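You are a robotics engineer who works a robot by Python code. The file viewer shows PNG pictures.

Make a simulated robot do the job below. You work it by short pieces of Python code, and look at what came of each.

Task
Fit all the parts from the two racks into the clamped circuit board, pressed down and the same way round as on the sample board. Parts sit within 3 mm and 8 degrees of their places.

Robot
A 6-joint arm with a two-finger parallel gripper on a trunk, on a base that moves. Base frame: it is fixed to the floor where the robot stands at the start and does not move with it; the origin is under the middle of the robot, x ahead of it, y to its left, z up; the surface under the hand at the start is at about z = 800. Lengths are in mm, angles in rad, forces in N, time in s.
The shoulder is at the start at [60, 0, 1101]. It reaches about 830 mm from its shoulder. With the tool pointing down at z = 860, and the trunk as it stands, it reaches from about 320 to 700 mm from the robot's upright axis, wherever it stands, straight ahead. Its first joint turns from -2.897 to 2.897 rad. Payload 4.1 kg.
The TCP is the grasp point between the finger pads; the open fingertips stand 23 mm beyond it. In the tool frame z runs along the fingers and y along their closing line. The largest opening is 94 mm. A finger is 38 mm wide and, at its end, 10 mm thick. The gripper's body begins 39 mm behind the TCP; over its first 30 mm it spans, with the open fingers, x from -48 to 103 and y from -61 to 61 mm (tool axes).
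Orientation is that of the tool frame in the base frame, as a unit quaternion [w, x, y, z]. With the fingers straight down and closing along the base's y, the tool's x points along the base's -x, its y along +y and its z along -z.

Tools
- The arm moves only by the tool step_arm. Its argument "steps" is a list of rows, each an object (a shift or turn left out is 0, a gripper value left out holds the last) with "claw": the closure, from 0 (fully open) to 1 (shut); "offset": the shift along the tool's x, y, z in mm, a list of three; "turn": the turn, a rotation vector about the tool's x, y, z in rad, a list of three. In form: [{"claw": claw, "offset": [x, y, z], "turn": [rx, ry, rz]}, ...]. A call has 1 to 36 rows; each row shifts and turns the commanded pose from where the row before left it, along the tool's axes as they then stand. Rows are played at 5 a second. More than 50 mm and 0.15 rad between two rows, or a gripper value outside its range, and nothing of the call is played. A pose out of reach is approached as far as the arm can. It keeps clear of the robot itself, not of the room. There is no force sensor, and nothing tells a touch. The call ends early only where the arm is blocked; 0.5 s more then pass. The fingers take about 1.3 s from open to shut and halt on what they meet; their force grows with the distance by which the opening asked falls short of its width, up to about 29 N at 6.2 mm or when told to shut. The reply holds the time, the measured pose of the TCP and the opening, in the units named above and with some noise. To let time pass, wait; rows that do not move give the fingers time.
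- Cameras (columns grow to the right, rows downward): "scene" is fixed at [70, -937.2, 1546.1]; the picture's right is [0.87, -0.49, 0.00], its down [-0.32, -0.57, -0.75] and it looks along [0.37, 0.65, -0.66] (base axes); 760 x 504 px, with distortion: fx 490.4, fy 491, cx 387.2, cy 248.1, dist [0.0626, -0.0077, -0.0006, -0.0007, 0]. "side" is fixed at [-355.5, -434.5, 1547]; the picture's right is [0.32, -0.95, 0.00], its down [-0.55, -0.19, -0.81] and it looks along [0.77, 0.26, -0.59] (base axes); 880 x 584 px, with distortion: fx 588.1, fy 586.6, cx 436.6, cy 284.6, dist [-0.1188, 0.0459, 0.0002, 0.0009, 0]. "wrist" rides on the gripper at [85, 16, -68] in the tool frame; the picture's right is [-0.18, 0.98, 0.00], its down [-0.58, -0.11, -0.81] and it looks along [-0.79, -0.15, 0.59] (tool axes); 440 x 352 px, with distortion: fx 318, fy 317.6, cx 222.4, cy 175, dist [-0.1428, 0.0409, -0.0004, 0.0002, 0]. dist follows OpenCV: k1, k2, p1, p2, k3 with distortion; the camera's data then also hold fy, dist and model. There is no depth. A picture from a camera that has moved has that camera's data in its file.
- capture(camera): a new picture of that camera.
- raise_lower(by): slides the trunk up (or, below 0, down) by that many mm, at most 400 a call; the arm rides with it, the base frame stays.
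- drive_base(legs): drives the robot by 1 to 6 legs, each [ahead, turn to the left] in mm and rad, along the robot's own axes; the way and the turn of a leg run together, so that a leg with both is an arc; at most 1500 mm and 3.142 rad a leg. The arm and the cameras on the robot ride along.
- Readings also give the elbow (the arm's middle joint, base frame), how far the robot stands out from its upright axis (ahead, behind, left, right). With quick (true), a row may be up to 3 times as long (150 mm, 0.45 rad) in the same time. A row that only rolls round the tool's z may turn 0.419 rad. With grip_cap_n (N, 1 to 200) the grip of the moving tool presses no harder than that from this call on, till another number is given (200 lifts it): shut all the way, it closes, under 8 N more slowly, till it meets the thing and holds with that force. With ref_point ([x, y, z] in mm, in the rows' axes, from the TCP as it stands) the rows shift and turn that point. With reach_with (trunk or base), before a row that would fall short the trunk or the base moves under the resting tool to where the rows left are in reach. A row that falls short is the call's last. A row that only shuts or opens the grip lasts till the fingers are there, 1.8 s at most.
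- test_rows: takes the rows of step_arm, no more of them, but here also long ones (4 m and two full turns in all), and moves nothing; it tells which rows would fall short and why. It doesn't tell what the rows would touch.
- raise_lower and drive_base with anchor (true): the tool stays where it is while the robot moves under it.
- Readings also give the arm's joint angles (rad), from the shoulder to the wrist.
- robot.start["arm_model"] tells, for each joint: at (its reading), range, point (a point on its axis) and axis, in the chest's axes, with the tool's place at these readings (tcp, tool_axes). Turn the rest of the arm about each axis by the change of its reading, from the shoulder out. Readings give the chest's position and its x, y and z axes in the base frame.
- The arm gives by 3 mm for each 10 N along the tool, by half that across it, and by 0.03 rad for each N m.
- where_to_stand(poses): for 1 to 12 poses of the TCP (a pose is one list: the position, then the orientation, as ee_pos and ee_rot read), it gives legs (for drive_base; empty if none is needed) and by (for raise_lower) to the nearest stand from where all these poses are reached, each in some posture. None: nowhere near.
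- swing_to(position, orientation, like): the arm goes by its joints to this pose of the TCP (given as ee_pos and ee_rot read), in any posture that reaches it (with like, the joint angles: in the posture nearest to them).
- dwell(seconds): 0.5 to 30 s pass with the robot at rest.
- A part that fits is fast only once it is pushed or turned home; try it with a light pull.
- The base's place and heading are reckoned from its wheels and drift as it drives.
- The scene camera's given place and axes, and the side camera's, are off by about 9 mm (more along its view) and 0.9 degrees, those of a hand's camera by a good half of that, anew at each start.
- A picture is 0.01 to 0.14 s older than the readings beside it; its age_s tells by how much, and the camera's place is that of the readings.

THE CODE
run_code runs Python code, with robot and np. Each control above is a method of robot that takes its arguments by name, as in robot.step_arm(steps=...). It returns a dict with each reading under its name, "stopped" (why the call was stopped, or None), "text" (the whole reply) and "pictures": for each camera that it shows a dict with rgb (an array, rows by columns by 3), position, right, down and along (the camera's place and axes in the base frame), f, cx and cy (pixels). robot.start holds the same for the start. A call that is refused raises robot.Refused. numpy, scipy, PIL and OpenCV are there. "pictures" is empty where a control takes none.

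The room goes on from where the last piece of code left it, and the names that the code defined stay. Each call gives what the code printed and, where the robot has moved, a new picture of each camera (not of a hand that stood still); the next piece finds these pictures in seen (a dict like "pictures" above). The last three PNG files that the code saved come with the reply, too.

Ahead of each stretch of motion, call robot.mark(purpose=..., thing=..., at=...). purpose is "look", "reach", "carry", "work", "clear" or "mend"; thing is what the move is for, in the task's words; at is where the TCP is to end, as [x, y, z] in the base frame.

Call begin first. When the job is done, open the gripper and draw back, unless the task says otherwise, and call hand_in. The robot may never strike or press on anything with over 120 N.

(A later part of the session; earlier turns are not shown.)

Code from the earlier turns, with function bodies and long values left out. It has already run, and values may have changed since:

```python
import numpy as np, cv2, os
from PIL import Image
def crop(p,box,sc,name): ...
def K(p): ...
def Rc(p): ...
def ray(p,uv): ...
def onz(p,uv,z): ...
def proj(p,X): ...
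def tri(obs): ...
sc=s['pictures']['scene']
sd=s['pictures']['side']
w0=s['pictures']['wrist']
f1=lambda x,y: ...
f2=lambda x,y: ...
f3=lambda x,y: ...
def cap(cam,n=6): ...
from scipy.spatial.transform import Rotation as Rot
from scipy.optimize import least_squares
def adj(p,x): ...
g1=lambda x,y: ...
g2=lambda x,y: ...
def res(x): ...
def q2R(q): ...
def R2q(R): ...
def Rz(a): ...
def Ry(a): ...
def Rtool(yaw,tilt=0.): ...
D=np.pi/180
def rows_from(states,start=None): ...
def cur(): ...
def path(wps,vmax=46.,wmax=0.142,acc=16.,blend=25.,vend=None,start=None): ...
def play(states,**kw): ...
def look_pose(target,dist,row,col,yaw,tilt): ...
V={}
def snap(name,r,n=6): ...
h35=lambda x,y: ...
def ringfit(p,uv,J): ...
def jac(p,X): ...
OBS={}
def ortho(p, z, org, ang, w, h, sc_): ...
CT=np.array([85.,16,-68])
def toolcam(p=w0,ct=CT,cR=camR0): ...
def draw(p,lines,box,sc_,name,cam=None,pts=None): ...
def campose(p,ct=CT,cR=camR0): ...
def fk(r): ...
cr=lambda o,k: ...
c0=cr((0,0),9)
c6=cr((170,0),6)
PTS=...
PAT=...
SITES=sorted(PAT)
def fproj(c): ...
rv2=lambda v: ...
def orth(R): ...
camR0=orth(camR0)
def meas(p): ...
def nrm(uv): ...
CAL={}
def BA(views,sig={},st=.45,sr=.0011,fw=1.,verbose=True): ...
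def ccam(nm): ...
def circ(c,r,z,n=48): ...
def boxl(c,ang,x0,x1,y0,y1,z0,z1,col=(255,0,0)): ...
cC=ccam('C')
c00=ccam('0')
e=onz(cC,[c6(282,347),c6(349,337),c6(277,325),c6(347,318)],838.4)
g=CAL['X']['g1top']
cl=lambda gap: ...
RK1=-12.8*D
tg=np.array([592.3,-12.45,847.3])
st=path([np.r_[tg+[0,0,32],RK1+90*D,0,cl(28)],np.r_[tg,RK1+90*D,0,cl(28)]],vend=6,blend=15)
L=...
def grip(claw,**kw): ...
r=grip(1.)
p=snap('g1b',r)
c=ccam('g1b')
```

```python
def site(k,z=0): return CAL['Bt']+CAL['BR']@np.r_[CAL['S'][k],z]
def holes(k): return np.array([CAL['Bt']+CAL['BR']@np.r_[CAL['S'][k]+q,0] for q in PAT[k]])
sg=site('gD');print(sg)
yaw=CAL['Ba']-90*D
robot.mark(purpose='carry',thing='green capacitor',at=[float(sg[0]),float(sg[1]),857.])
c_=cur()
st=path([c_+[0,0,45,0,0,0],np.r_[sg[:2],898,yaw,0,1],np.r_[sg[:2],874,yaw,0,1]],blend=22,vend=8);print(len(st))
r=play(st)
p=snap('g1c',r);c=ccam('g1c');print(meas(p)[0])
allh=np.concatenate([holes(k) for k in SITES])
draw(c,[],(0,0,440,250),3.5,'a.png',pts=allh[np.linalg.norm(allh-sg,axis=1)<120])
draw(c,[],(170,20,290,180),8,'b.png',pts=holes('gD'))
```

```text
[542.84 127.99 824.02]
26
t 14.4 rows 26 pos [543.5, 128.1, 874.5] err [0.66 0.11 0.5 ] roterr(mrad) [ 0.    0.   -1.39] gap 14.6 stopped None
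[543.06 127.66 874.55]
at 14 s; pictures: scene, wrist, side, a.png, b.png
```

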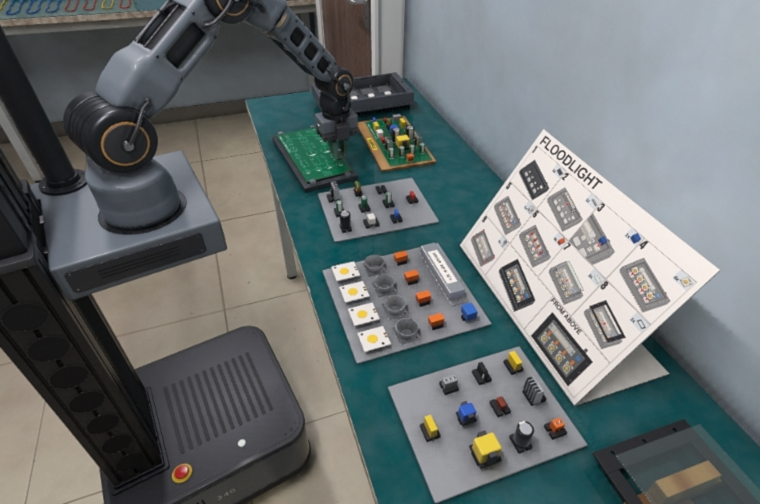

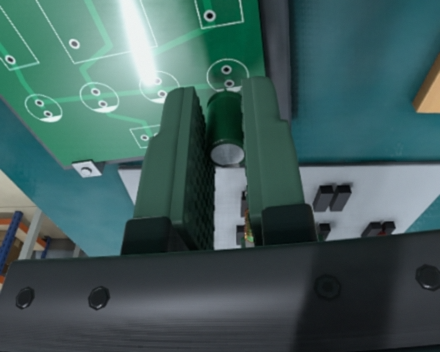

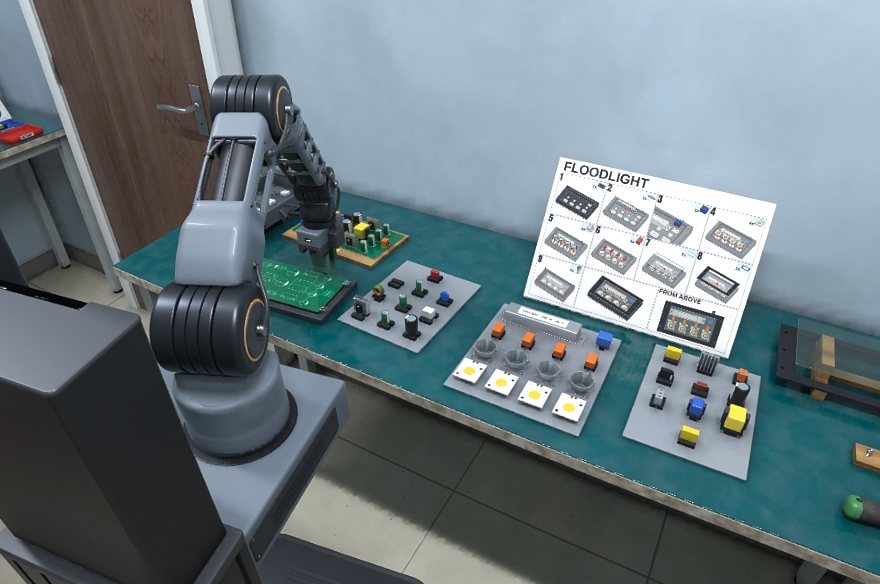

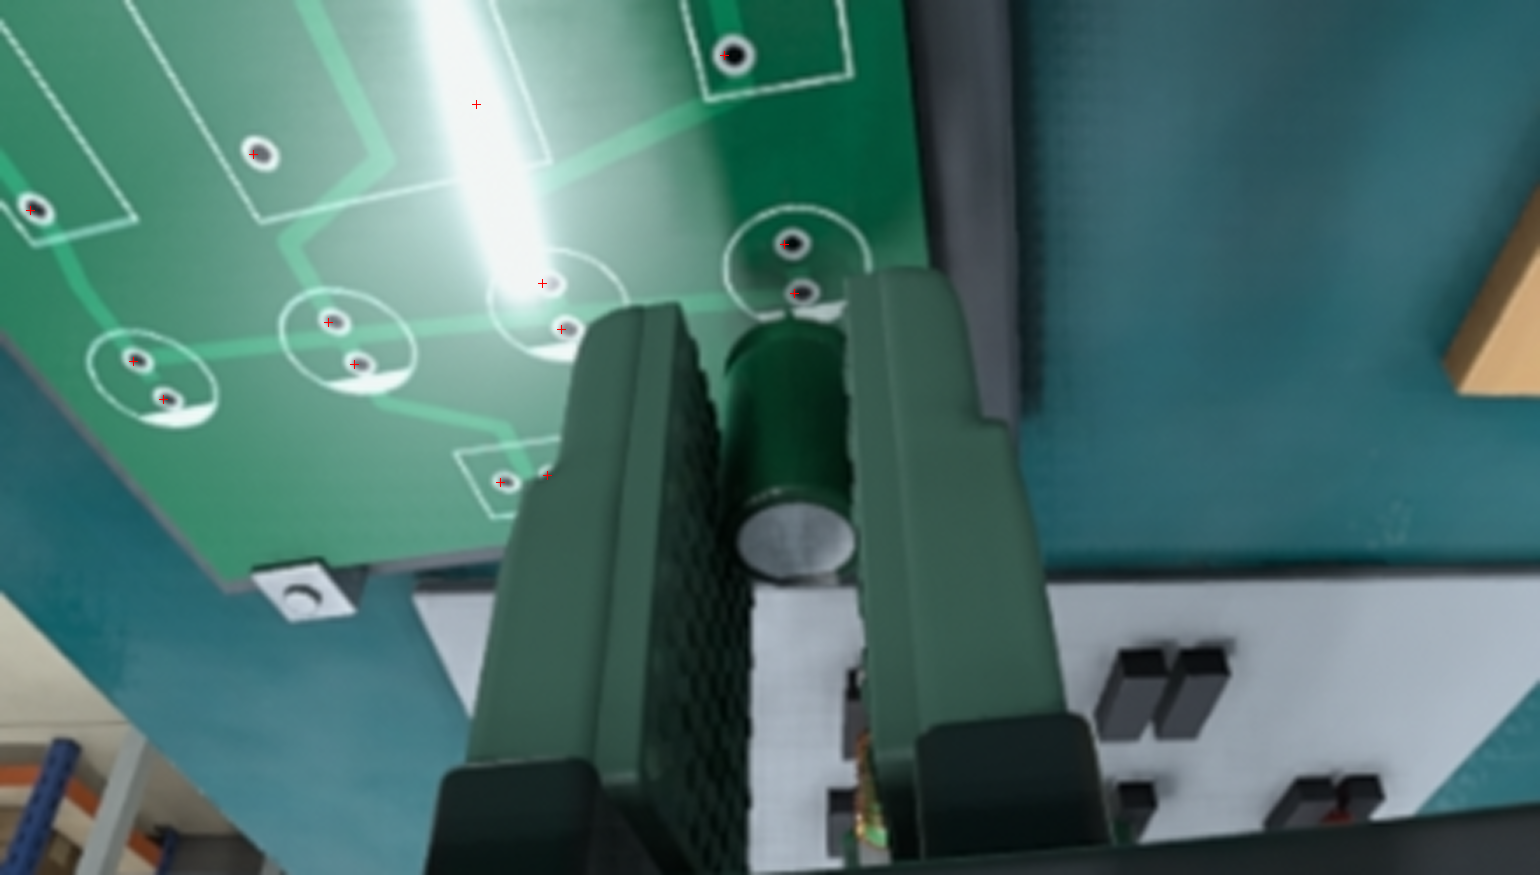

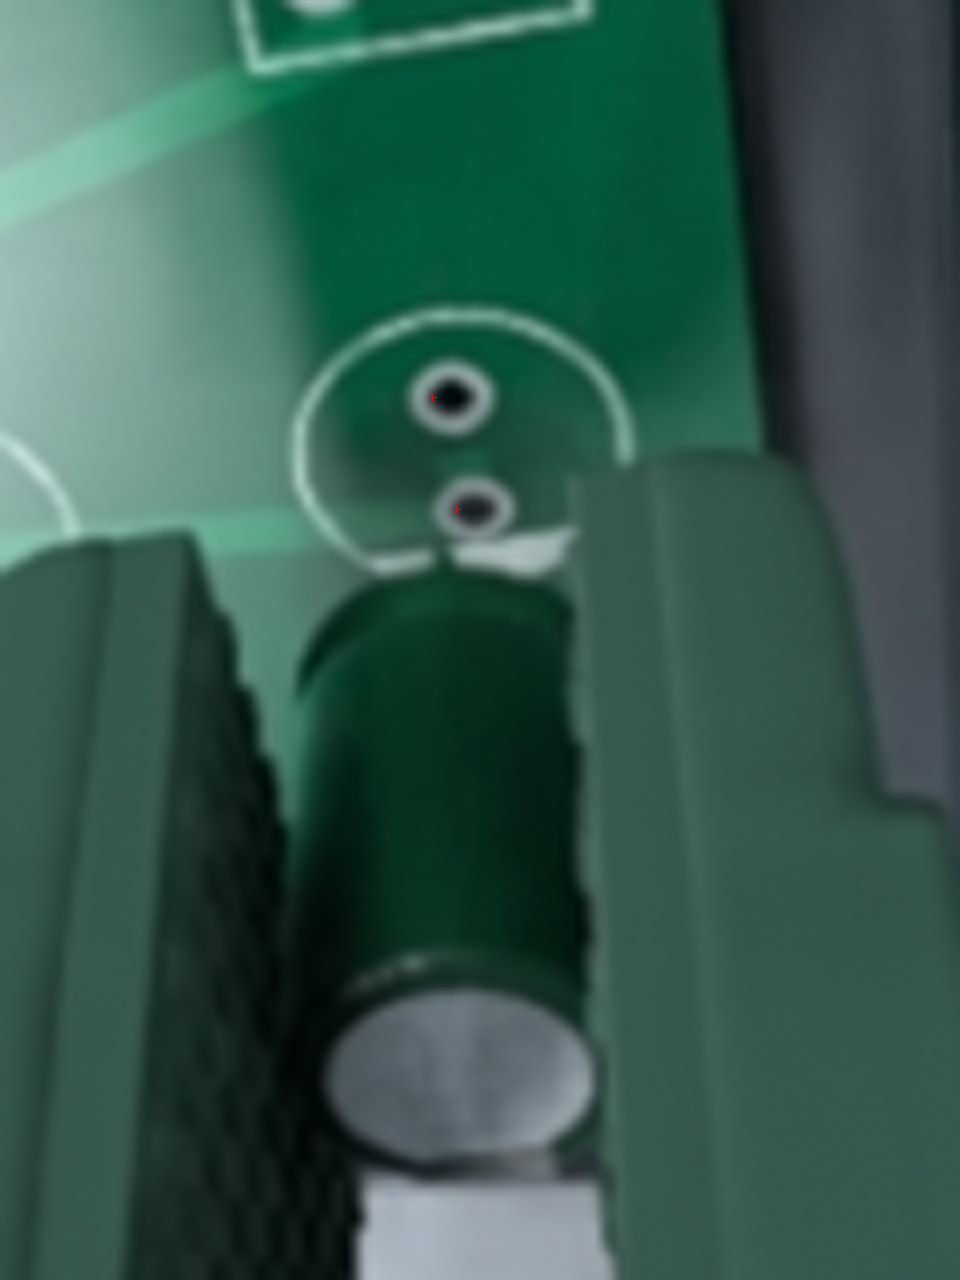

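```python
def finger_mask(gap,extra=0):
    m=np.zeros((352,440),np.uint8);tcq=toolcam(w0,CAL['ct'],CAL['cR'])
    for sg_ in(-1,1):
        for (y1,z0,z1) in((11.5,-39,23.5),(16,-39,8)):
            pts=[[x,sg_*(gap/2+y),z] for x in(-19.5,19.5) for y in(-.3,y1) for z in np.linspace(z0,z1,6)]
            cv2.fillConvexPoly(m,cv2.convexHull(np.round(proj(tcq,pts)).astype(np.int32)),1)
    cv2.fillConvexPoly(m,np.array([[0,250],[440,225],[440,352],[0,352]]),1)
    return m
def find_holes(nm,search=5,skip=(),maxd=260,show=None):
    p=V[nm];c=ccam(nm);m=cv2.dilate(finger_mask(p['r']['finger_gap']),np.ones((7,7),np.uint8));img=(p['f32'][...,0]*.6+p['f32'][...,2]*.4).astype(np.float32)
    cand={}
    for k in SITES:
        if k in DONE or k in skip: continue
        for i,X in enumerate(holes(k)):
            cc=(X-c['position'])@Rc(c).T
            if cc[2]<20 or np.hypot(*cc[:2])/cc[2]>1.05 or np.linalg.norm(cc)>maxd: continue
            uv=proj(c,X)[0];J=jac(c,X);R_=int(np.ceil(2.7*np.linalg.norm(J,2)))
            x0,y0=np.round(uv).astype(int);w=R_+search
            if x0-R_<1 or y0-R_<1 or x0+R_>=439 or y0+R_>=351 or m[y0,x0]: continue
            xs,ys=np.meshgrid(np.arange(-R_,R_+1),np.arange(-R_,R_+1));rr=np.linalg.norm(np.stack([xs,ys],-1)@np.linalg.inv(J).T,axis=-1)
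            T=cv2.GaussianBlur(np.where(rr<1.15,0,np.where(rr<2.2,1,.3)).astype(np.float32),(0,0),.7)
            pad=cv2.copyMakeBorder(img,w,w,w,w,cv2.BORDER_REPLICATE)
            sc_=cv2.matchTemplate(pad[y0:y0+2*w+1,x0:x0+2*w+1],T,cv2.TM_CCOEFF_NORMED)
            j=np.unravel_index(sc_.argmax(),sc_.shape)
            if sc_.max()<.66: continue
            u,x,e=ringfit(p,(x0+j[1]-search,y0+j[0]-search),J)
            if abs(x[2]-1.14)<.2 and abs(x[3]-2.18)<.25 and e<.16*(x[6]-x[5]): cand[k+str(i)]=(u,u-uv)
    if cand:
        med=np.median([v[1] for v in cand.values()],0)
        OBS[nm]={k:v[0] for k,v in cand.items() if np.linalg.norm(v[1]-med)<2.0}
        print(nm,'holes',len(OBS[nm]),'of',len(cand),'shift px',med,list(OBS[nm]))
    else: OBS[nm]={};print('no holes')
DONE=[]
def meas(p):
    t1,R1_=fk(p['r']);R1_=orth(R1_);t2=np.array(p['r']['ee_pos']);R2_=q2R(p['r']['ee_rot']);t3,R3_=campose(p,CT,camRn);R3_=orth(R3_)
    t=.3*t1+.4*t2+.3*t3;R=Rot.from_matrix([R1_,R2_,R3_]).mean([.3,.4,.3]).as_matrix()
    return t,R
camRn=Rot.from_matrix([orth(Rc(p)@R) for p in V.values() for R in(q2R(p['r']['ee_rot']),orth(fk(p['r'])[1]))]).mean().as_matrix()
print(1000*Rot.from_matrix(camR0.T@camRn).as_rotvec())
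find_holes('g1c')
k7=cr((140,40),7)
PTS['g1a']={'g1top':k7(601,803),'g1rail':k7(826,599)}
BA(list('0ABC')+['g1a','g1c'],{'C':.3})
for nm in CAL['pose']:
    t,R=CAL['pose'][nm];p=V[nm];print(nm,'cmd',t-p['cmd'][:3],1000*Rot.from_matrix(R@Rtool(*p['cmd'][3:5]).T).as_rotvec(),'ee',p['r']['ee_pos']-t,'fk',fk(p['r'])[0]-t,'cam',campose(p,CT,camRn)[0]-t)
tcq=toolcam(w0,CAL['ct'],CAL['cR']);k8=cr((170,20),8)
def onplane(uv,ax,val,cam=None):
    cam=cam or toolcam(w0,CAL['ct'],CAL['cR']);d=ray(cam,uv);o=cam['position'];return o+d*((val-o[ax])/d[:,ax])[:,None]
t,R=CAL['pose']['g1a'];top=R.T@(CAL['X']['g1top']-t);print('top in tool before closing',top)
print('top now',onplane(k8(460,1078),2,top[2]),'pin tip',onplane(k8(442,545),0,3.75+top[0]))
t,R=CAL['pose']['g1c'];print('site in tool',R.T@(site('gD')-t),(holes('gD')-t)@R)
```

```text
[-1.33 -0.64 -0.56]
g1c holes 5 of 5 shift px [2.66 0.55] ['gA1', 'gB1', 'gD1', 'hsB0', 'yelT0']
0 d [-0.22 -0.1  -0.1 ] [-0.15  0.44 -0.17] holes 0.00 pts 0.13
A d [ 0.42 -0.02  0.12] [ 0.13  0.2  -0.01] holes 0.03 pts 0.00
B d [-0.08  0.26  0.17] [-0.05 -0.23  0.11] holes 0.04 pts 0.01
C d [ 0.58 -0.03  0.15] [ 0.23 -0.47 -0.12] holes 0.11 pts 0.10
g1a d [-0.28 -0.07 -0.18] [-0.02  0.02  0.01] holes 0.00 pts 0.04
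g1c d [-0.36 -0.04 -0.16] [-0.06 -0.21  0.35] holes 0.04 pts 0.00
finger [ 0.05  0.15 -0.16 -0.27 -0.18  0.05  0.28  0.08 -0.01 -0.24 -0.23  0.09]
cost 12.871921808469772 n 181
cam [-1.65 -2.62  3.6 ] [ 1.26  1.23 -7.47] +- [0.4  0.27 0.75] [1.28 1.33 2.05]
board [504.64 221.72 824.44] -4.104253118011911 [-0.24  0.06] +- [0.35 0.29 0.77] finger [47.73 22.45 18.71]
{'bc': array([556.32,  82.34, 824.56]), 'g1rail': array([584.74,   3.79, 812.32]), 'g1top': array([592.94, -12.84, 838.98]), 'r1d': array([695.08,   0.49, 805.07]), 'sp': array([667.94,  70.81, 810.17]), 'sw': array([640.38,  68.7 , 807.5 ])}
0 cmd [-0.11  0.21 -0.66] [0.21 0.36 0.  ] ee [ 0.11 -0.21  0.66] fk [-0.38  0.3  -0.53] cam [ 0.96  0.33 -0.  ]
A cmd [-0.42  1.07 -1.19] [-1.48 -2.3   3.7 ] ee [-0.8   0.49 -0.42] fk [-0.85  0.74 -0.67] cam [ 0.53 -1.33  0.84]
B cmd [-0.91 -0.52 -2.02] [ 2.18 -3.85  2.86] ee [ 0.3  -0.21  0.21] fk [-0.65  0.66 -0.44] cam [ 0.51 -1.24 -0.42]
C cmd [ 0.31 -0.41  0.31] [-0.52 -3.25  2.4 ] ee [-1.21  0.41 -0.11] fk [-0.75  0.44 -1.25] cam [ 0.43 -0.9   0.89]
g1a cmd [-0.  -0.7 -1.4] [-2.46  1.23 -2.45] ee [ 0.3   1.05 -0.8 ] fk [-1.09 -0.07 -0.49] cam [ 1.62 -1.1   2.17]
g1c cmd [ 0.15 -0.54  0.74] [ 0.18 -0.27 -0.66] ee [ 0.51  0.65 -0.24] fk [-0.17 -0.03 -0.17] cam [ 0.69 -0.71  1.01]
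top in tool before closing [-0.46 -0.56  6.92]
top now [[-0.59 -0.02  6.92]] pin tip [[ 3.29 -0.01 38.74]]
site in tool [ 0.17  0.64 50.28] [[-3.58  0.65 50.28]
 [ 3.92  0.63 50.28]]
at 14 s; pictures: none, as the robot has not moved
```

```python
t,R=CAL['pose']['g1c'];d=R@np.array([.72,.64,0]);c_=cur()
robot.mark(purpose='work',thing='green capacitor',at=[float(sg[0]),float(sg[1]),857.])
a=c_.copy();a[:3]+=d+[0,0,-6];b=c_.copy();b[:3]+=d+[0,0,-15.5]
st=path([a,b],acc=6,vend=2.5,blend=3);print(st[:,2])
r=play(st)
p=snap('g1d',r);find_holes('g1d',skip=['gD'])
def locate(nm,st=.6,sr=.0015):
    p=V[nm];t0,R0_=meas(p);ks=list(OBS[nm]);X=np.array([holes(k[:-1])[int(k[-1])] for k in ks]).reshape(-1,3);U=np.array([OBS[nm][k] for k in ks]).reshape(-1,2)
    def f(d):
        R=rv2(d[3:])@R0_;return np.r_[((fproj(((X-t0-d[:3])@R-CAL['ct'])@CAL['cR'].T)-U)/.12).ravel(),d[:3]/st,d[3:]/sr]
    o=least_squares(f,np.zeros(6),loss='soft_l1',f_scale=2,x_scale=[1,1,1,.003,.003,.003]);d=o.x
    CAL['pose'][nm]=(t0+d[:3],rv2(d[3:])@R0_);sd_=np.sqrt(np.diag(np.linalg.inv(o.jac.T@o.jac)))
    print(nm,'located',CAL['pose'][nm][0],'d',d[:3],d[3:]*1000,'rms px %.2f'%(np.sqrt(np.mean(o.fun[:-6]**2))*.12 if ks else 0),'sd',sd_[:3],'vs cmd',CAL['pose'][nm][0]-p['cmd'][:3])
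    return CAL['pose'][nm]
t,R=locate('g1d');print('site in tool',R.T@(site('gD')-t))
draw(ccam('g1d'),[],(170,20,290,180),8,'b.png',pts=holes('gD'))
```

```text
[868.51 861.91 858.5 ]
t 15.4 rows 3 pos [543.4, 129.0, 860.1] err [-0.13  0.34  1.6 ] roterr(mrad) [0.   0.   0.07] gap 14.6 stopped None
g1d holes 5 of 5 shift px [-0.07 -0.54] ['gA1', 'gB1', 'gC1', 'hsB0', 'yelT0']
g1d located [543.85 128.64 861.26] d [0.13 0.05 0.35] [ 0.04 -0.03  1.33] rms px 0.05 sd [0.05 0.09 0.13] vs cmd [ 0.32 -0.02  2.76]
site in tool [-1.09 -0.15 36.8 ]
at 15 s; pictures: scene, wrist, side, b.png
```

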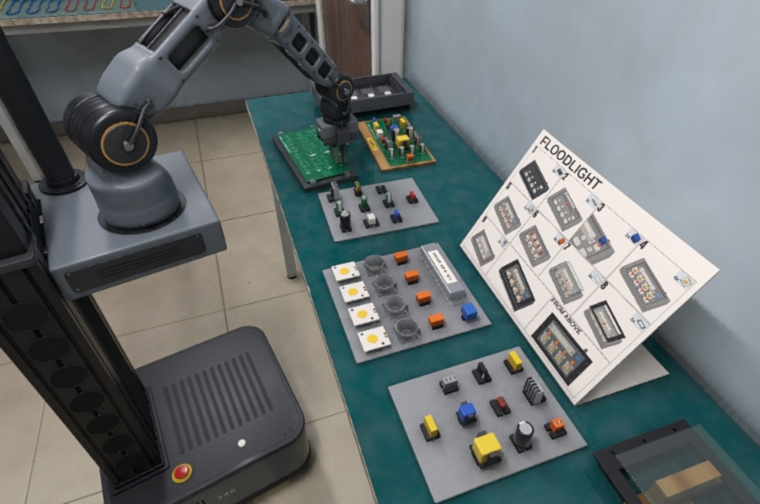

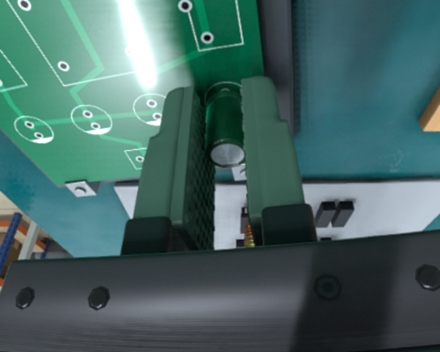

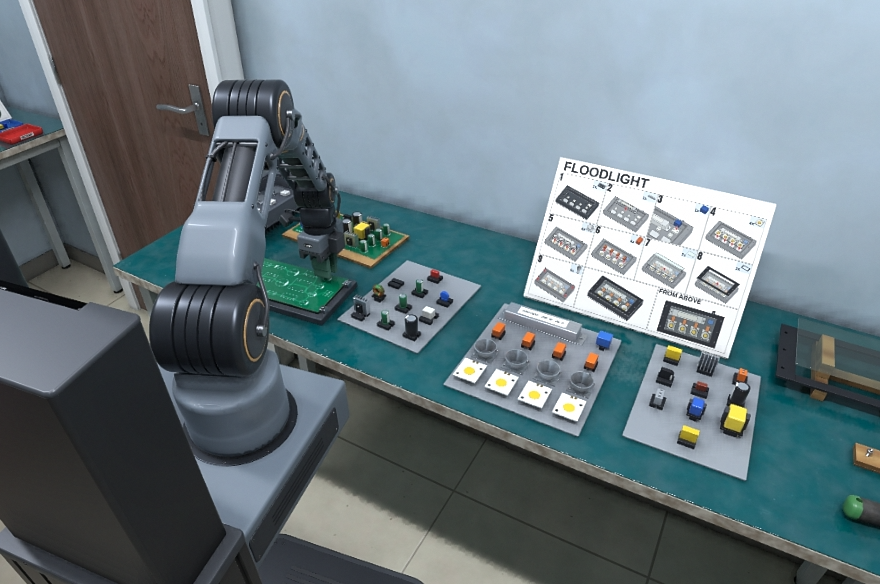

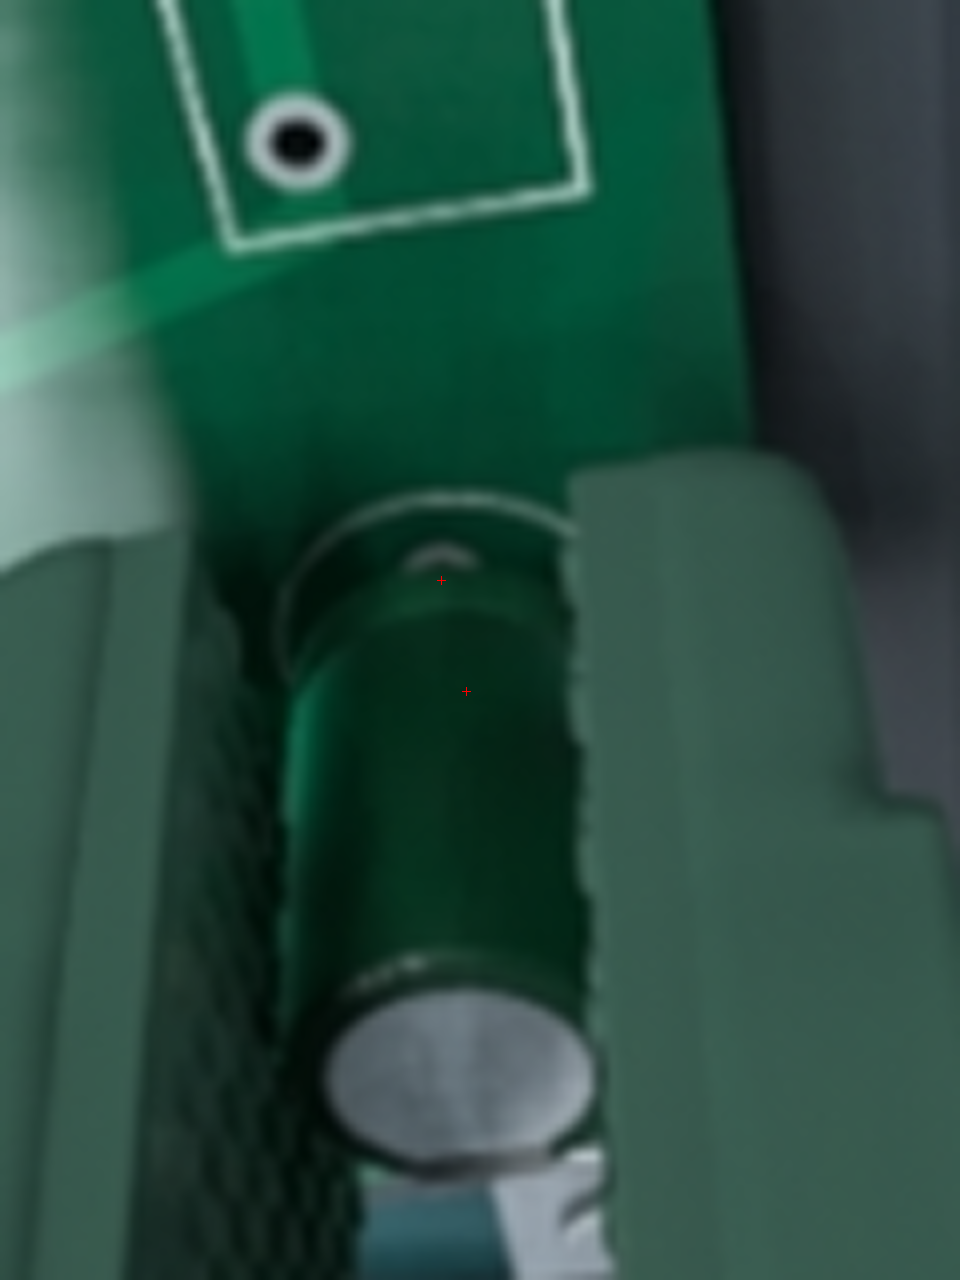

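```python
c_=cur();b=c_.copy();b[2]-=6.0;b[:2]+=(R@np.array([-.3,0,0]))[:2]
r=play(path([b],acc=4,vend=2.5))
p=snap('g1e',r);find_holes('g1e',skip=['gD'])
t,R=locate('g1e');print('site in tool',R.T@(site('gD')-t))
draw(ccam('g1e'),[],(170,20,290,180),8,'b.png',pts=holes('gD'))
```

```text
t 16.0 rows 2 pos [543.7, 129.1, 856.7] err [0.19 0.74 4.2 ] roterr(mrad) [ 1.36 -1.46  0.07] gap 14.6 stopped None
g1e holes 6 of 6 shift px [ 0.7  -0.76] ['gA1', 'gB1', 'gC1', 'hsB0', 'hsB1', 'yelT0']
g1e located [543.84 128.72 857.45] d [-0.23 -0.01  0.37] [ 0.16 -0.08  0.43] rms px 0.04 sd [0.04 0.07 0.12] vs cmd [0.33 0.35 4.95]
site in tool [-1.18 -0.18 32.99]
at 16 s; pictures: scene, wrist, side, b.png
```

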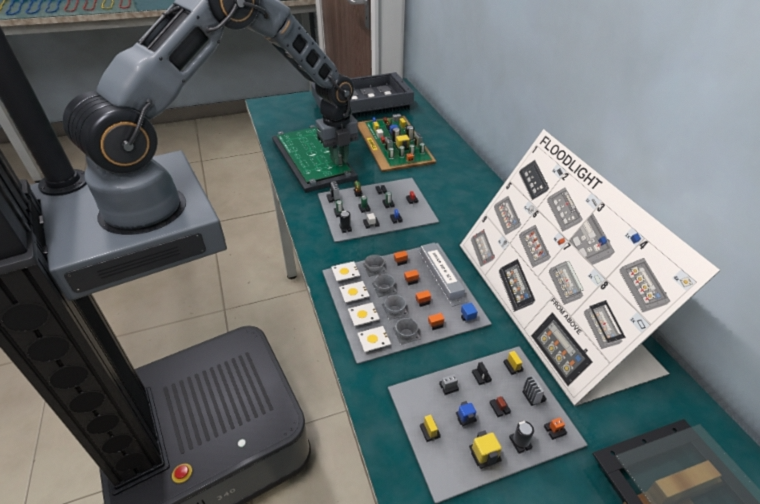

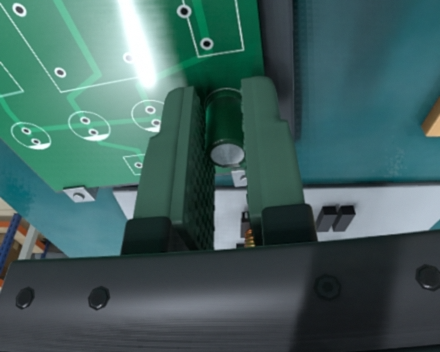

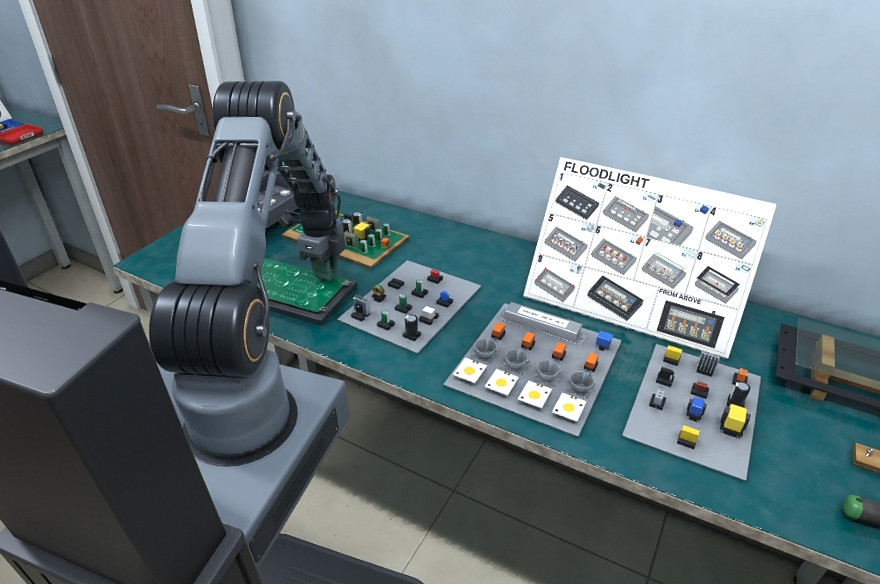

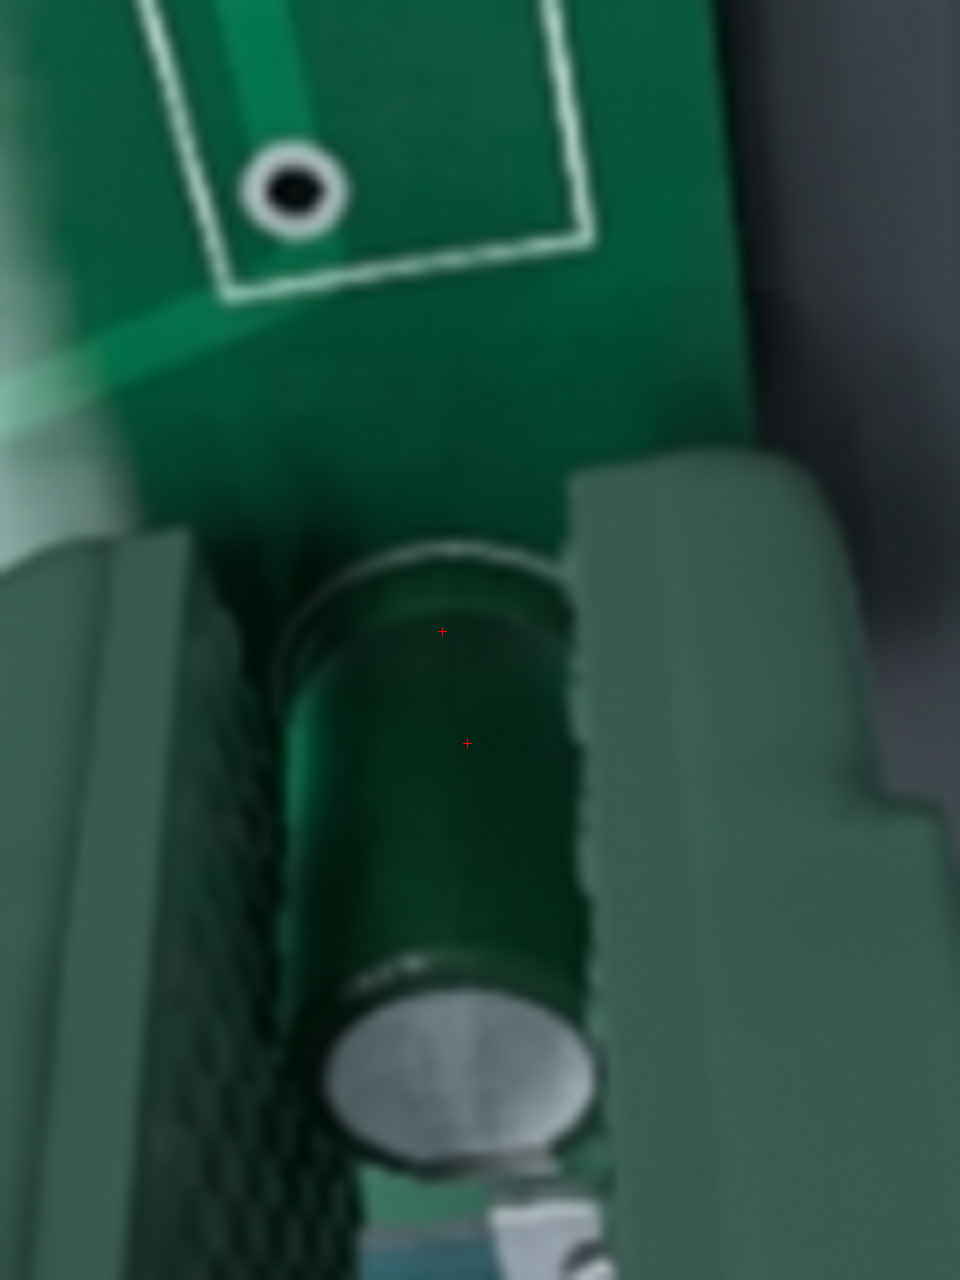

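```python
b=cur();b[2]-=2.0
r=play([b])
p=snap('g1f',r,3);find_holes('g1f',skip=['gD'])
t,R=locate('g1f');print('site in tool',R.T@(site('gD')-t))
b=cur();b[2]=858.6
r=play(path([b],acc=6,vend=4))
p=snap('g1g',r,3);find_holes('g1g',skip=['gD'])
t,R=locate('g1g');print('site in tool',R.T@(site('gD')-t))
Image.fromarray(np.hstack([draw(ccam(n),[],(190,60,270,180),6,None) for n in('g1e','g1f','g1g')])).save('b.png')
```

```text
t 16.3 rows 1 pos [543.7, 129.0, 856.7] err [0.19 0.64 6.2 ] roterr(mrad) [ 1.36 -1.46  0.07] gap 14.6 stopped None
g1f holes 6 of 6 shift px [ 0.43 -0.85] ['gA1', 'gB1', 'gC1', 'hsB0', 'hsB1', 'yelT0']
g1f located [543.76 128.62 857.34] d [-0.23 -0.13  0.28] [ 0.37 -0.77  0.69] rms px 0.05 sd [0.04 0.07 0.12] vs cmd [0.26 0.26 6.84]
site in tool [-1.11 -0.13 32.88]
t 16.9 rows 2 pos [543.8, 129.1, 856.8] err [ 0.29  0.74 -1.8 ] roterr(mrad) [0.1  2.83 0.07] gap 14.6 stopped None
g1g holes 7 of 7 shift px [-0.98 -1.61] ['gA1', 'gB1', 'gC1', 'hsB0', 'hsB1', 'yelT0', 'yelT1']
g1g located [543.87 128.7  857.43] d [ 0.07 -0.6   0.35] [ 0.5  -2.33  0.65] rms px 0.06 sd [0.04 0.06 0.11] vs cmd [ 0.36  0.34 -1.17]
site in tool [-1.14 -0.15 32.97]
at 17 s; pictures: scene, wrist, side, b.png
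```

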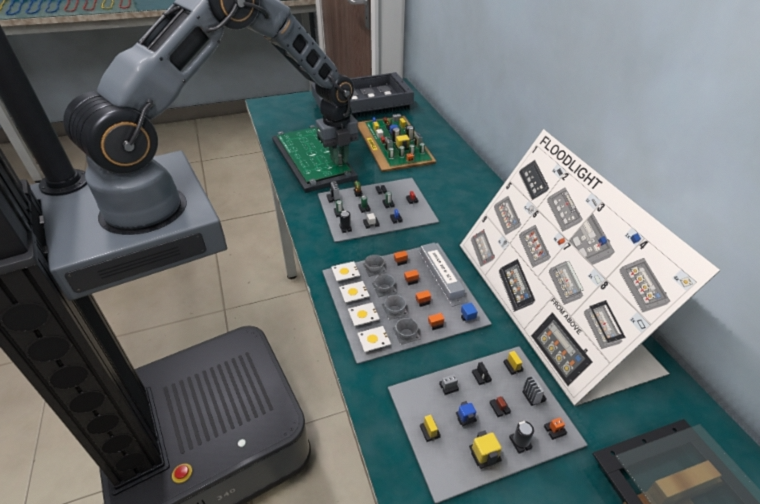

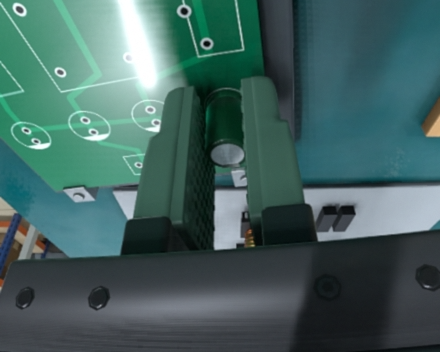

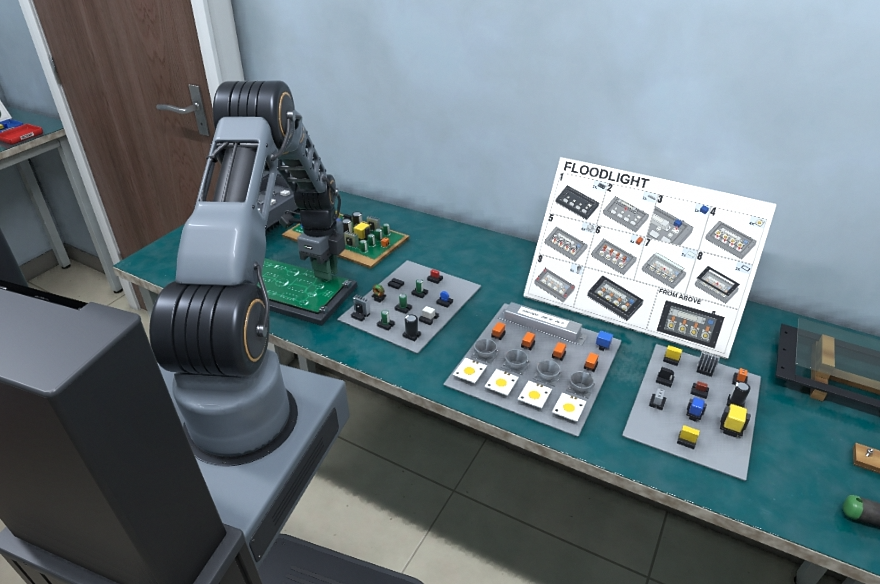

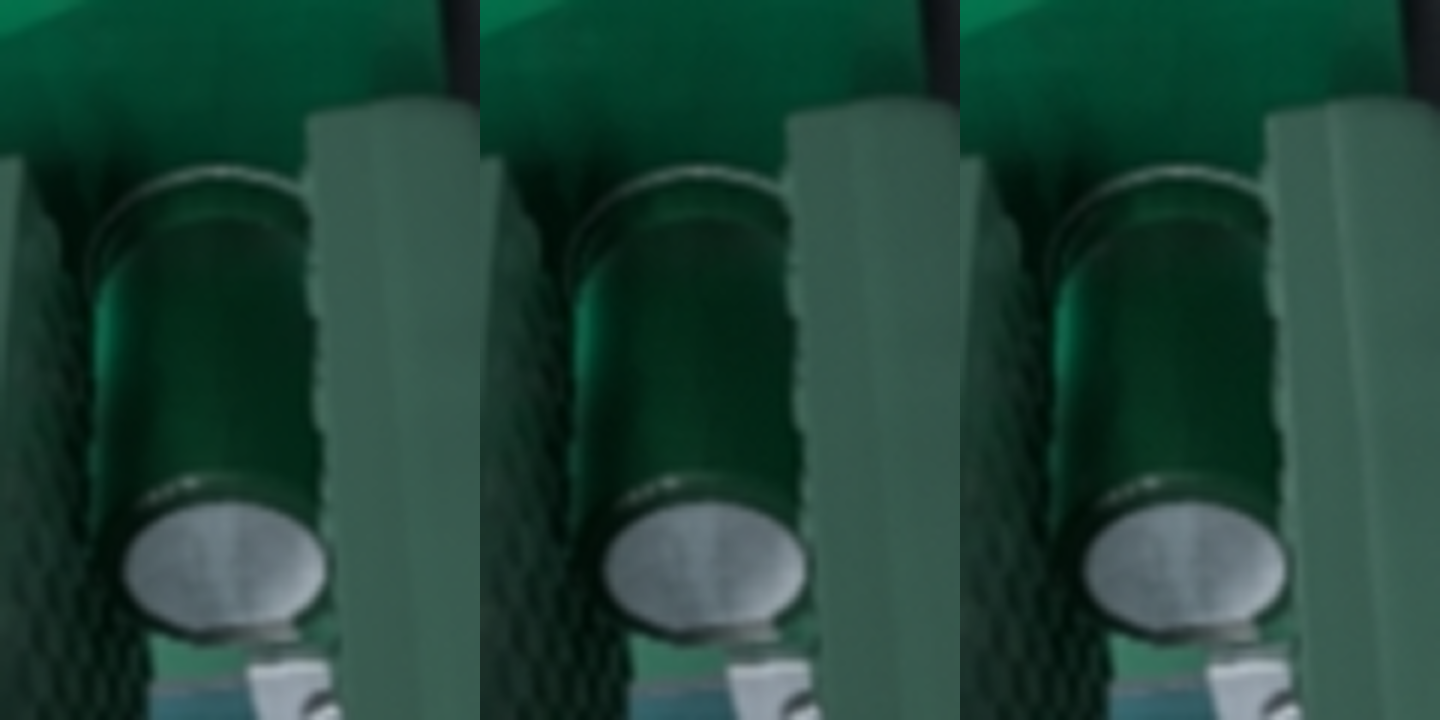

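```python
BA(list('0ABC')+['g1a','g1c','g1e'],{'C':.3},verbose=False);print(CAL['ct'],CAL['Bt'],CAL['X'])
ZR=CAL['Bt'][2]-11.45
g=CAL['X']['g1top'];Rr=Rz(RK1)
g4=onz(ccam('0'),c0(183,680),g[2])[0];print('g4',g4,Rr.T@(g4-g))
# refit side camera on known points
k11=cr((335,260),11);k13=cr((320,175),13)
known=[(g,k11(662,131),k13(797,57)),(g4,k11(930,229),k13(891,240)),(CAL['X']['r1d'],k11(795,4),k13(1196,36)),(CAL['X']['sw'],f2(706,378),f1(730,480)),(CAL['X']['bc'],f2(598,448),f1(550,478))]
bl=CAL['Bt']+CAL['BR']@[-61.5,-135,0];print(onz(ccam('B'),h35(381,26),CAL['Bt'][2]),bl)
known.append((onz(ccam('B'),h35(381,26),CAL['Bt'][2])[0],f2(440,612),f1(280,556)))
known.append((onz(ccam('B'),h35(258,126),CAL['X']['r1d'][2])[0],f2(538,648),f1(348,622)))
def refit(cam,j):
    o=least_squares(lambda x:np.r_[np.ravel([proj(adj(cam,x),k[0])[0]-k[j] for k in known])/.3,x[:3]/6,x[3:]/.01],np.zeros(6),x_scale=[1,1,1,.001,.001,.001]);print(o.x[:3],o.x[3:]*1000,o.cost);return adj(cam,o.x)
sdA=refit(sd,1);scA=refit(sc,2)
tops={'g2':((551,577),(247,355),26),'g3':((745,392),(571,290),26),'bkA':((835,641),(322,508),None),'white':((1030,547),(660,530),None),'disc':((1204,350),(990,445),None),'red':((1102,120),(1193,222),None),'tor':((478,280),(478,88),None)}
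for k,(a,b,h) in tops.items():
    X,e=tri([(sdA,k11(*a)),(scA,k13(*b))]);print(k,X,e,Rr.T@(X-g),'h',X[2]-ZR, (Rr.T@(onz(sdA,k11(*a),ZR+h)[0]-g) if h else ''))
```

```text
[ 83.32  13.35 -64.42] [504.68 221.72 824.36] {'bc': array([556.38,  82.33, 824.49]), 'g1rail': array([584.79,   3.77, 812.31]), 'g1top': array([593.  , -12.85, 838.97]), 'r1d': array([695.15,   0.5 , 805.03]), 'sp': array([668.01,  70.81, 810.12]), 'sw': array([640.44,  68.69, 807.45])}
g4 [578.77 -73.24 838.97] [ -0.49 -62.04   0.  ]
[[433.22  91.7  824.36]] [433.7   91.45 824.4 ]
[-5.3  -3.56  6.89] [13.03  2.72 -5.38] 16.524835895869128
[ 7.76 10.13 -7.57] [ -6.5    1.77 -13.09] 16.20251041147994
g2 [458.17 -44.83 838.36] [array([0.1, 0.1]), array([ 0. , -0.1])] [-124.39  -61.06   -0.61] h 25.44583293343055 [-124.73  -61.29   -0.05]
g3 [518.66 -58.39 839.63] [array([0.1, 0.1]), array([ 0., -0.])] [-62.4  -60.88   0.66] h 26.71682321487083 [-61.51 -60.2   -0.05]
bkA [ 444.47 -104.64  848.57] [array([0.1, 0.3]), array([ 0. , -0.2])] [-124.5  -122.41    9.6 ] h 35.659728952682485 
white [ 504.02 -118.89  829.07] [array([ 0. , -0.1]), array([-0. ,  0.1])] [ -63.27 -123.11   -9.9 ] h 16.156695603528192 
disc [ 565.68 -131.95  833.22] [array([ 0. , -0.2]), array([-0. ,  0.2])] [  -0.25 -122.19   -5.74] h 20.312392975981993 
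red [638.04 -87.04 829.41] [array([-0. , -0.3]), array([-0.1,  0.3])] [ 60.36 -62.37  -9.56] h 16.49579088274527 
tor [529.49  -0.44 846.1 ] [array([-0. , -0.3]), array([-0.1,  0.3])] [-64.68  -1.97   7.13] h 33.18417002642411
at 17 s; pictures: none, as the robot has not moved
```

```python
G1=CAL['X']['g1top'][:2].copy();ZR=CAL['Bt'][2]-11.45
def grid1(i,j): return G1+(Rz(RK1)@[62*i,62*j,0])[:2]
fl3=lambda v:[round(float(x),1) for x in v[:3]]
def release(thing,gap,zneutral=None,up=30):
    c=cur();robot.mark(purpose='clear',thing=thing,at=fl3(c[:3]+[0,0,up]))
    rows=[]
    if zneutral is not None and abs(zneutral-c[2])>.3: c[2]=zneutral;rows.append(c.copy())
    c[5]=cl(gap);rows.append(c.copy())
    return play(rows)
def reach(thing,xy,z,yaw,gap,ztravel,zopen=None,blend=18,via=None):
    c=cur();robot.mark(purpose='reach',thing=thing,at=fl3([xy[0],xy[1],z]))
    a=c.copy();a[2]=ztravel;b=np.r_[xy,ztravel,yaw,0,cl(gap)];e=np.r_[xy,z,yaw,0,cl(gap)]
    st=path([a]+(via or [])+[b,e],blend=blend,vend=6)
    # keep the opening till the fingers are clear, then set the new one at once
    k=np.argmax(st[:,2]>=(zopen or ztravel-6));st[:k+1,5]=c[5];st[k+1:,5]=cl(gap)
    return play(st)
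def tcam(): return toolcam(w0,CAL['ct'],CAL['cR'])
def carry(thing,k,yaw,off,zb,ztravel,hover=16,blend=18,via=None,close=True):
    """off: part centre in the tool (x,y); zb: its underside in the tool"""
    if close: grip(1.)
    S_=site(k);R=Rtool(yaw);tp=S_-R@np.array([off[0],off[1],zb])
    robot.mark(purpose='carry',thing=thing,at=fl3(tp))
    c=cur();a=c.copy();a[2]=ztravel
    st=path([a]+(via or [])+[np.r_[tp[:2],ztravel,yaw,0,1],np.r_[tp[:2],tp[2]+hover,yaw,0,1]],blend=blend,vend=7)
    return play(st)
def board_fix(nm,k,skip=()):
    find_holes(nm,skip=skip);t,R=locate(nm);sv=R.T@(site(k)-t);ax=R.T@CAL['BR'][:,1]
    print('site in tool',sv,'board y axis angle in tool %.2f deg'%(np.arctan(ax[1]/ax[0])/D),'tilt mrad',1000*(R.T@CAL['BR'][:,2])[:2]);return sv
def press(thing,nm,k,off,zb,over=5.,dyaw=0.):
    t,R=CAL['pose'][nm];d=site(k)-(t+R@np.array([off[0],off[1],zb]));c=cur()
    robot.mark(purpose='work',thing=thing,at=fl3(t+d));print('correction',d)
    a=c.copy();a[:2]+=d[:2];a[3]+=dyaw;a[2]+=d[2]+10.5;b=a.copy();b[2]=c[2]+d[2]-over
    n=a.copy();n[2]=c[2]+d[2]
    zs=[a[2]]+list(np.linspace(n[2]+6.5,b[2],4))
    st=np.array([np.r_[a[:2],z,a[3:]] for z in zs])
    CAL['neutral']=n[2]
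    return play(st)
r=release('green capacitor',26,857.0);DONE.append('gD')
xy=grid1(-1,-1);print(xy)
r=reach('green capacitor',xy+[0,.4],847,RK1-90*D,28,892)
p=snap('g3a',r);c=ccam('g3a');print(meas(p)[0])
def rails(xy,ang,w=11.5,s_=2,l=14): return boxl(xy,ang,-w,-s_,-l,l,ZR-8,ZR,(255,255,0))+boxl(xy,ang,s_,w,-l,l,ZR-8,ZR,(255,255,0))
L=[(circ(xy,8,ZR+26),(255,0,0)),(circ(xy,8,ZR),(255,0,0))]+rails(xy,RK1)
draw(c,L,(160,40,300,190),8,'a.png')
```

```text
t 17.8 rows 2 pos [543.8, 129.3, 856.9] err [ 0.29  0.94 -0.1 ] roterr(mrad) [0.   0.   0.07] gap 26.5 stopped None
[518.8  -59.58]
t 20.1 rows 10 pos [517.2, -58.7, 845.8] err [-1.6   0.48 -1.2 ] roterr(mrad) [ 2.19  6.87 -4.78] gap 27.6 stopped None
[518.46 -58.39 846.3 ]
at 20 s; pictures: scene, wrist, side, a.png
```

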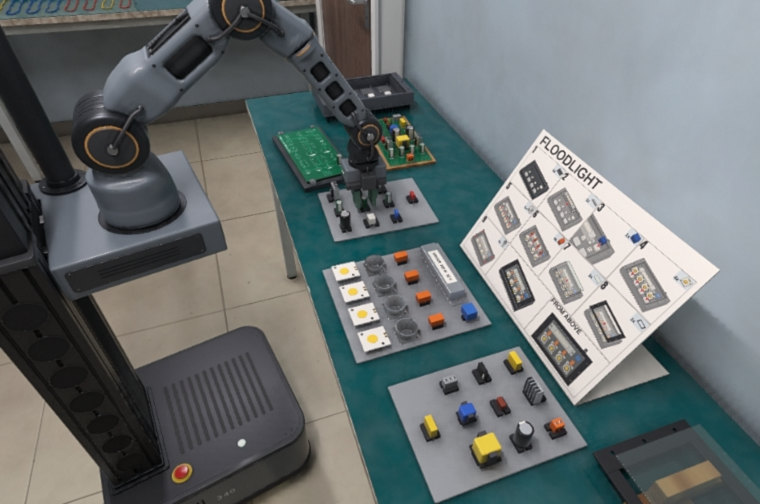

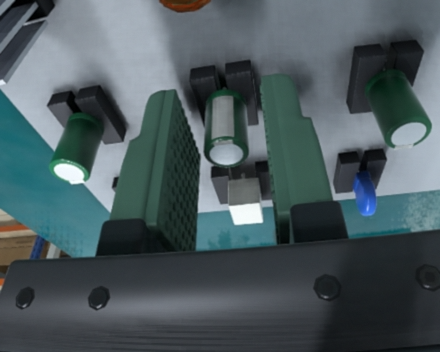

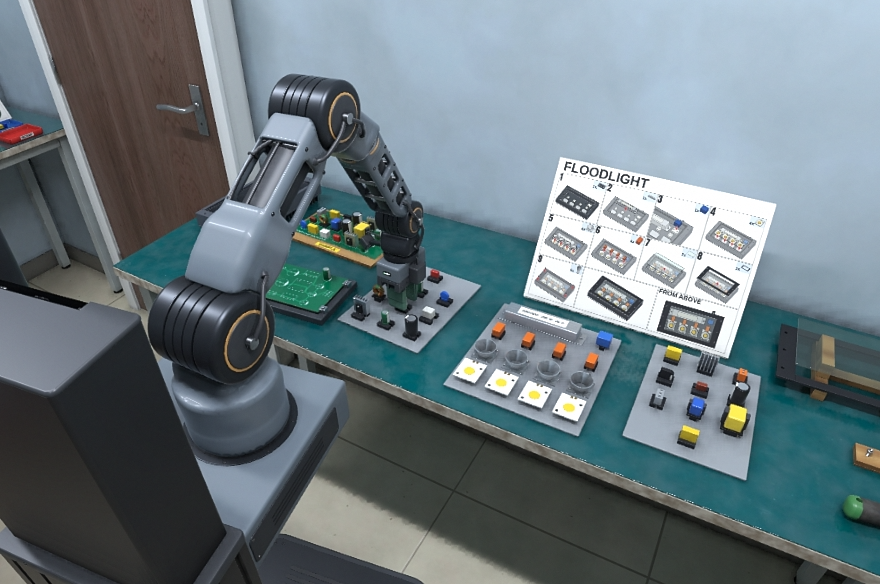

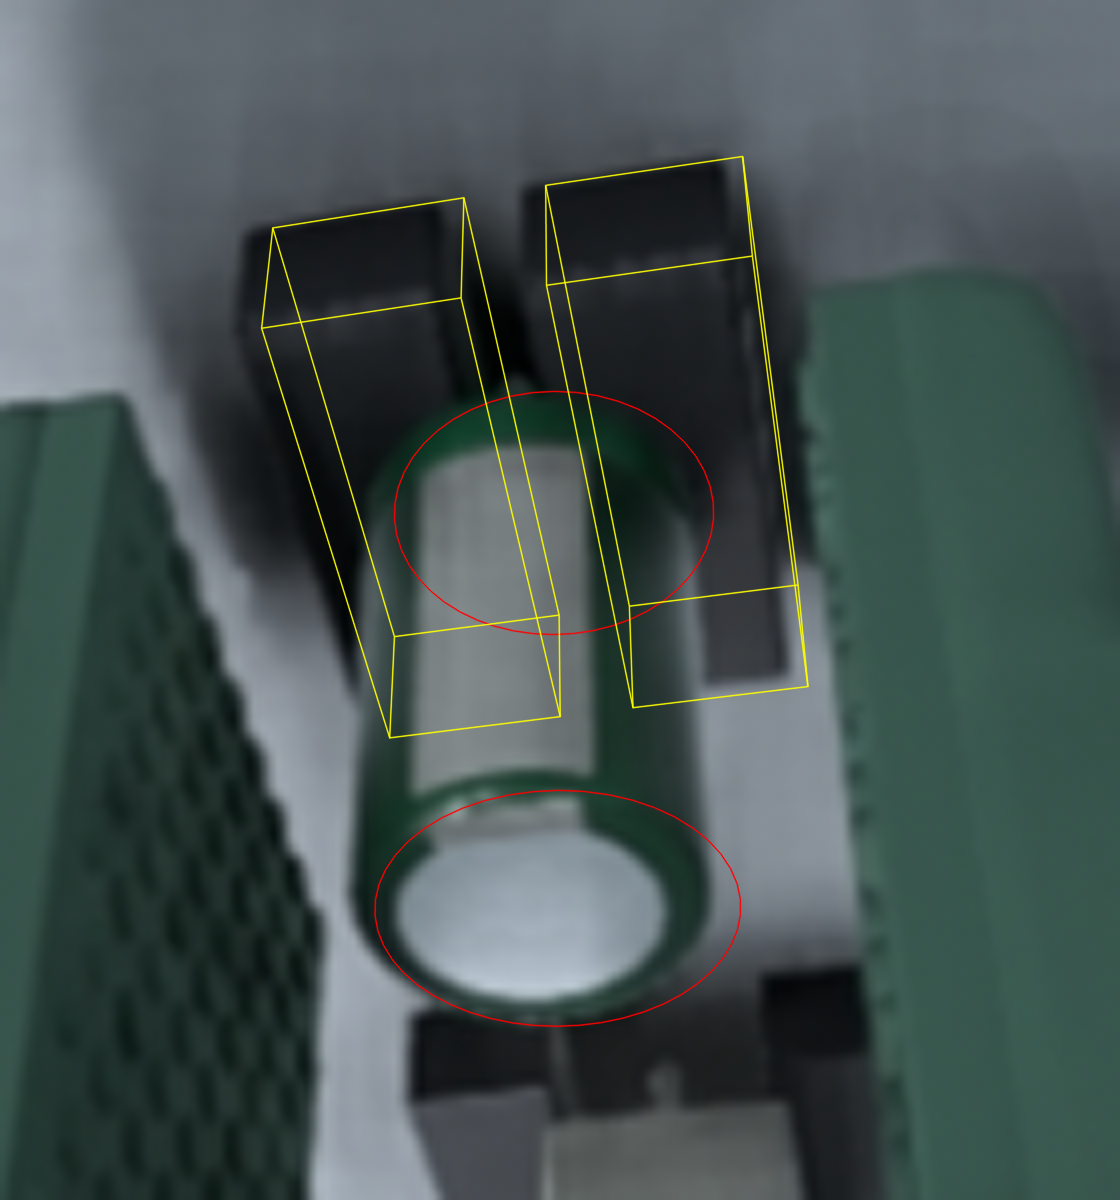

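```python
kk=cr((160,40),8)
zb=meas(V['g3a'])[0][2]-ZR;top=onplane(kk(531,912),2,zb-26)[0];print(zb,top)
off=(top[0]-.3,0)
r=carry('green capacitor','gC',CAL['Ba']+90*D,off,zb,902)
p=snap('g3c',r);sv=board_fix('g3c','gC')
def capmodel(off,zb,r_,h,pitch):
    return [(circ(off,r_,zb),(255,0,0)),(circ(off,r_,zb-h),(255,0,0)),(circ(off,r_*.75,zb-h),(255,0,0))]+[([[off[0]+q,off[1],zb],[off[0]+q,off[1],zb+5.5]],(255,255,0)) for q in(-pitch/2,pitch/2)]
draw(p,capmodel(off,zb,8,26,7.5),(170,30,290,180),8,'a.png',cam=tcam())
```

```text
33.39046449287116 [-0.72 -0.45  7.39]
t 21.1 rows 1 pos [517.3, -58.7, 846.1] err [-1.5   0.48 -0.9 ] roterr(mrad) [ 2.19  6.87 -4.78] gap 14.2 stopped None
t 27.3 rows 29 pos [513.2, 130.1, 873.7] err [ 0.47  1.29 -0.08] roterr(mrad) [-2.93 -2.72 -4.87] gap 14.2 stopped None
g3c holes 11 of 11 shift px [-0.83  1.  ] ['gA1', 'gB1', 'gC1', 'hsA0', 'hsA1', 'hsA2', 'red0', 'red1', 'white0', 'white1', 'white2']
g3c located [512.31 129.23 873.97] d [-0.47 -0.22 -0.32] [-0.79 -0.23  0.98] rms px 0.07 sd [0.07 0.08 0.13] vs cmd [-0.41  0.42  0.2 ]
site in tool [-0.86 -0.32 49.58] board y axis angle in tool -0.20 deg tilt mrad [ 4.43 -2.55]
at 27 s; pictures: scene, wrist, side, a.png
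```

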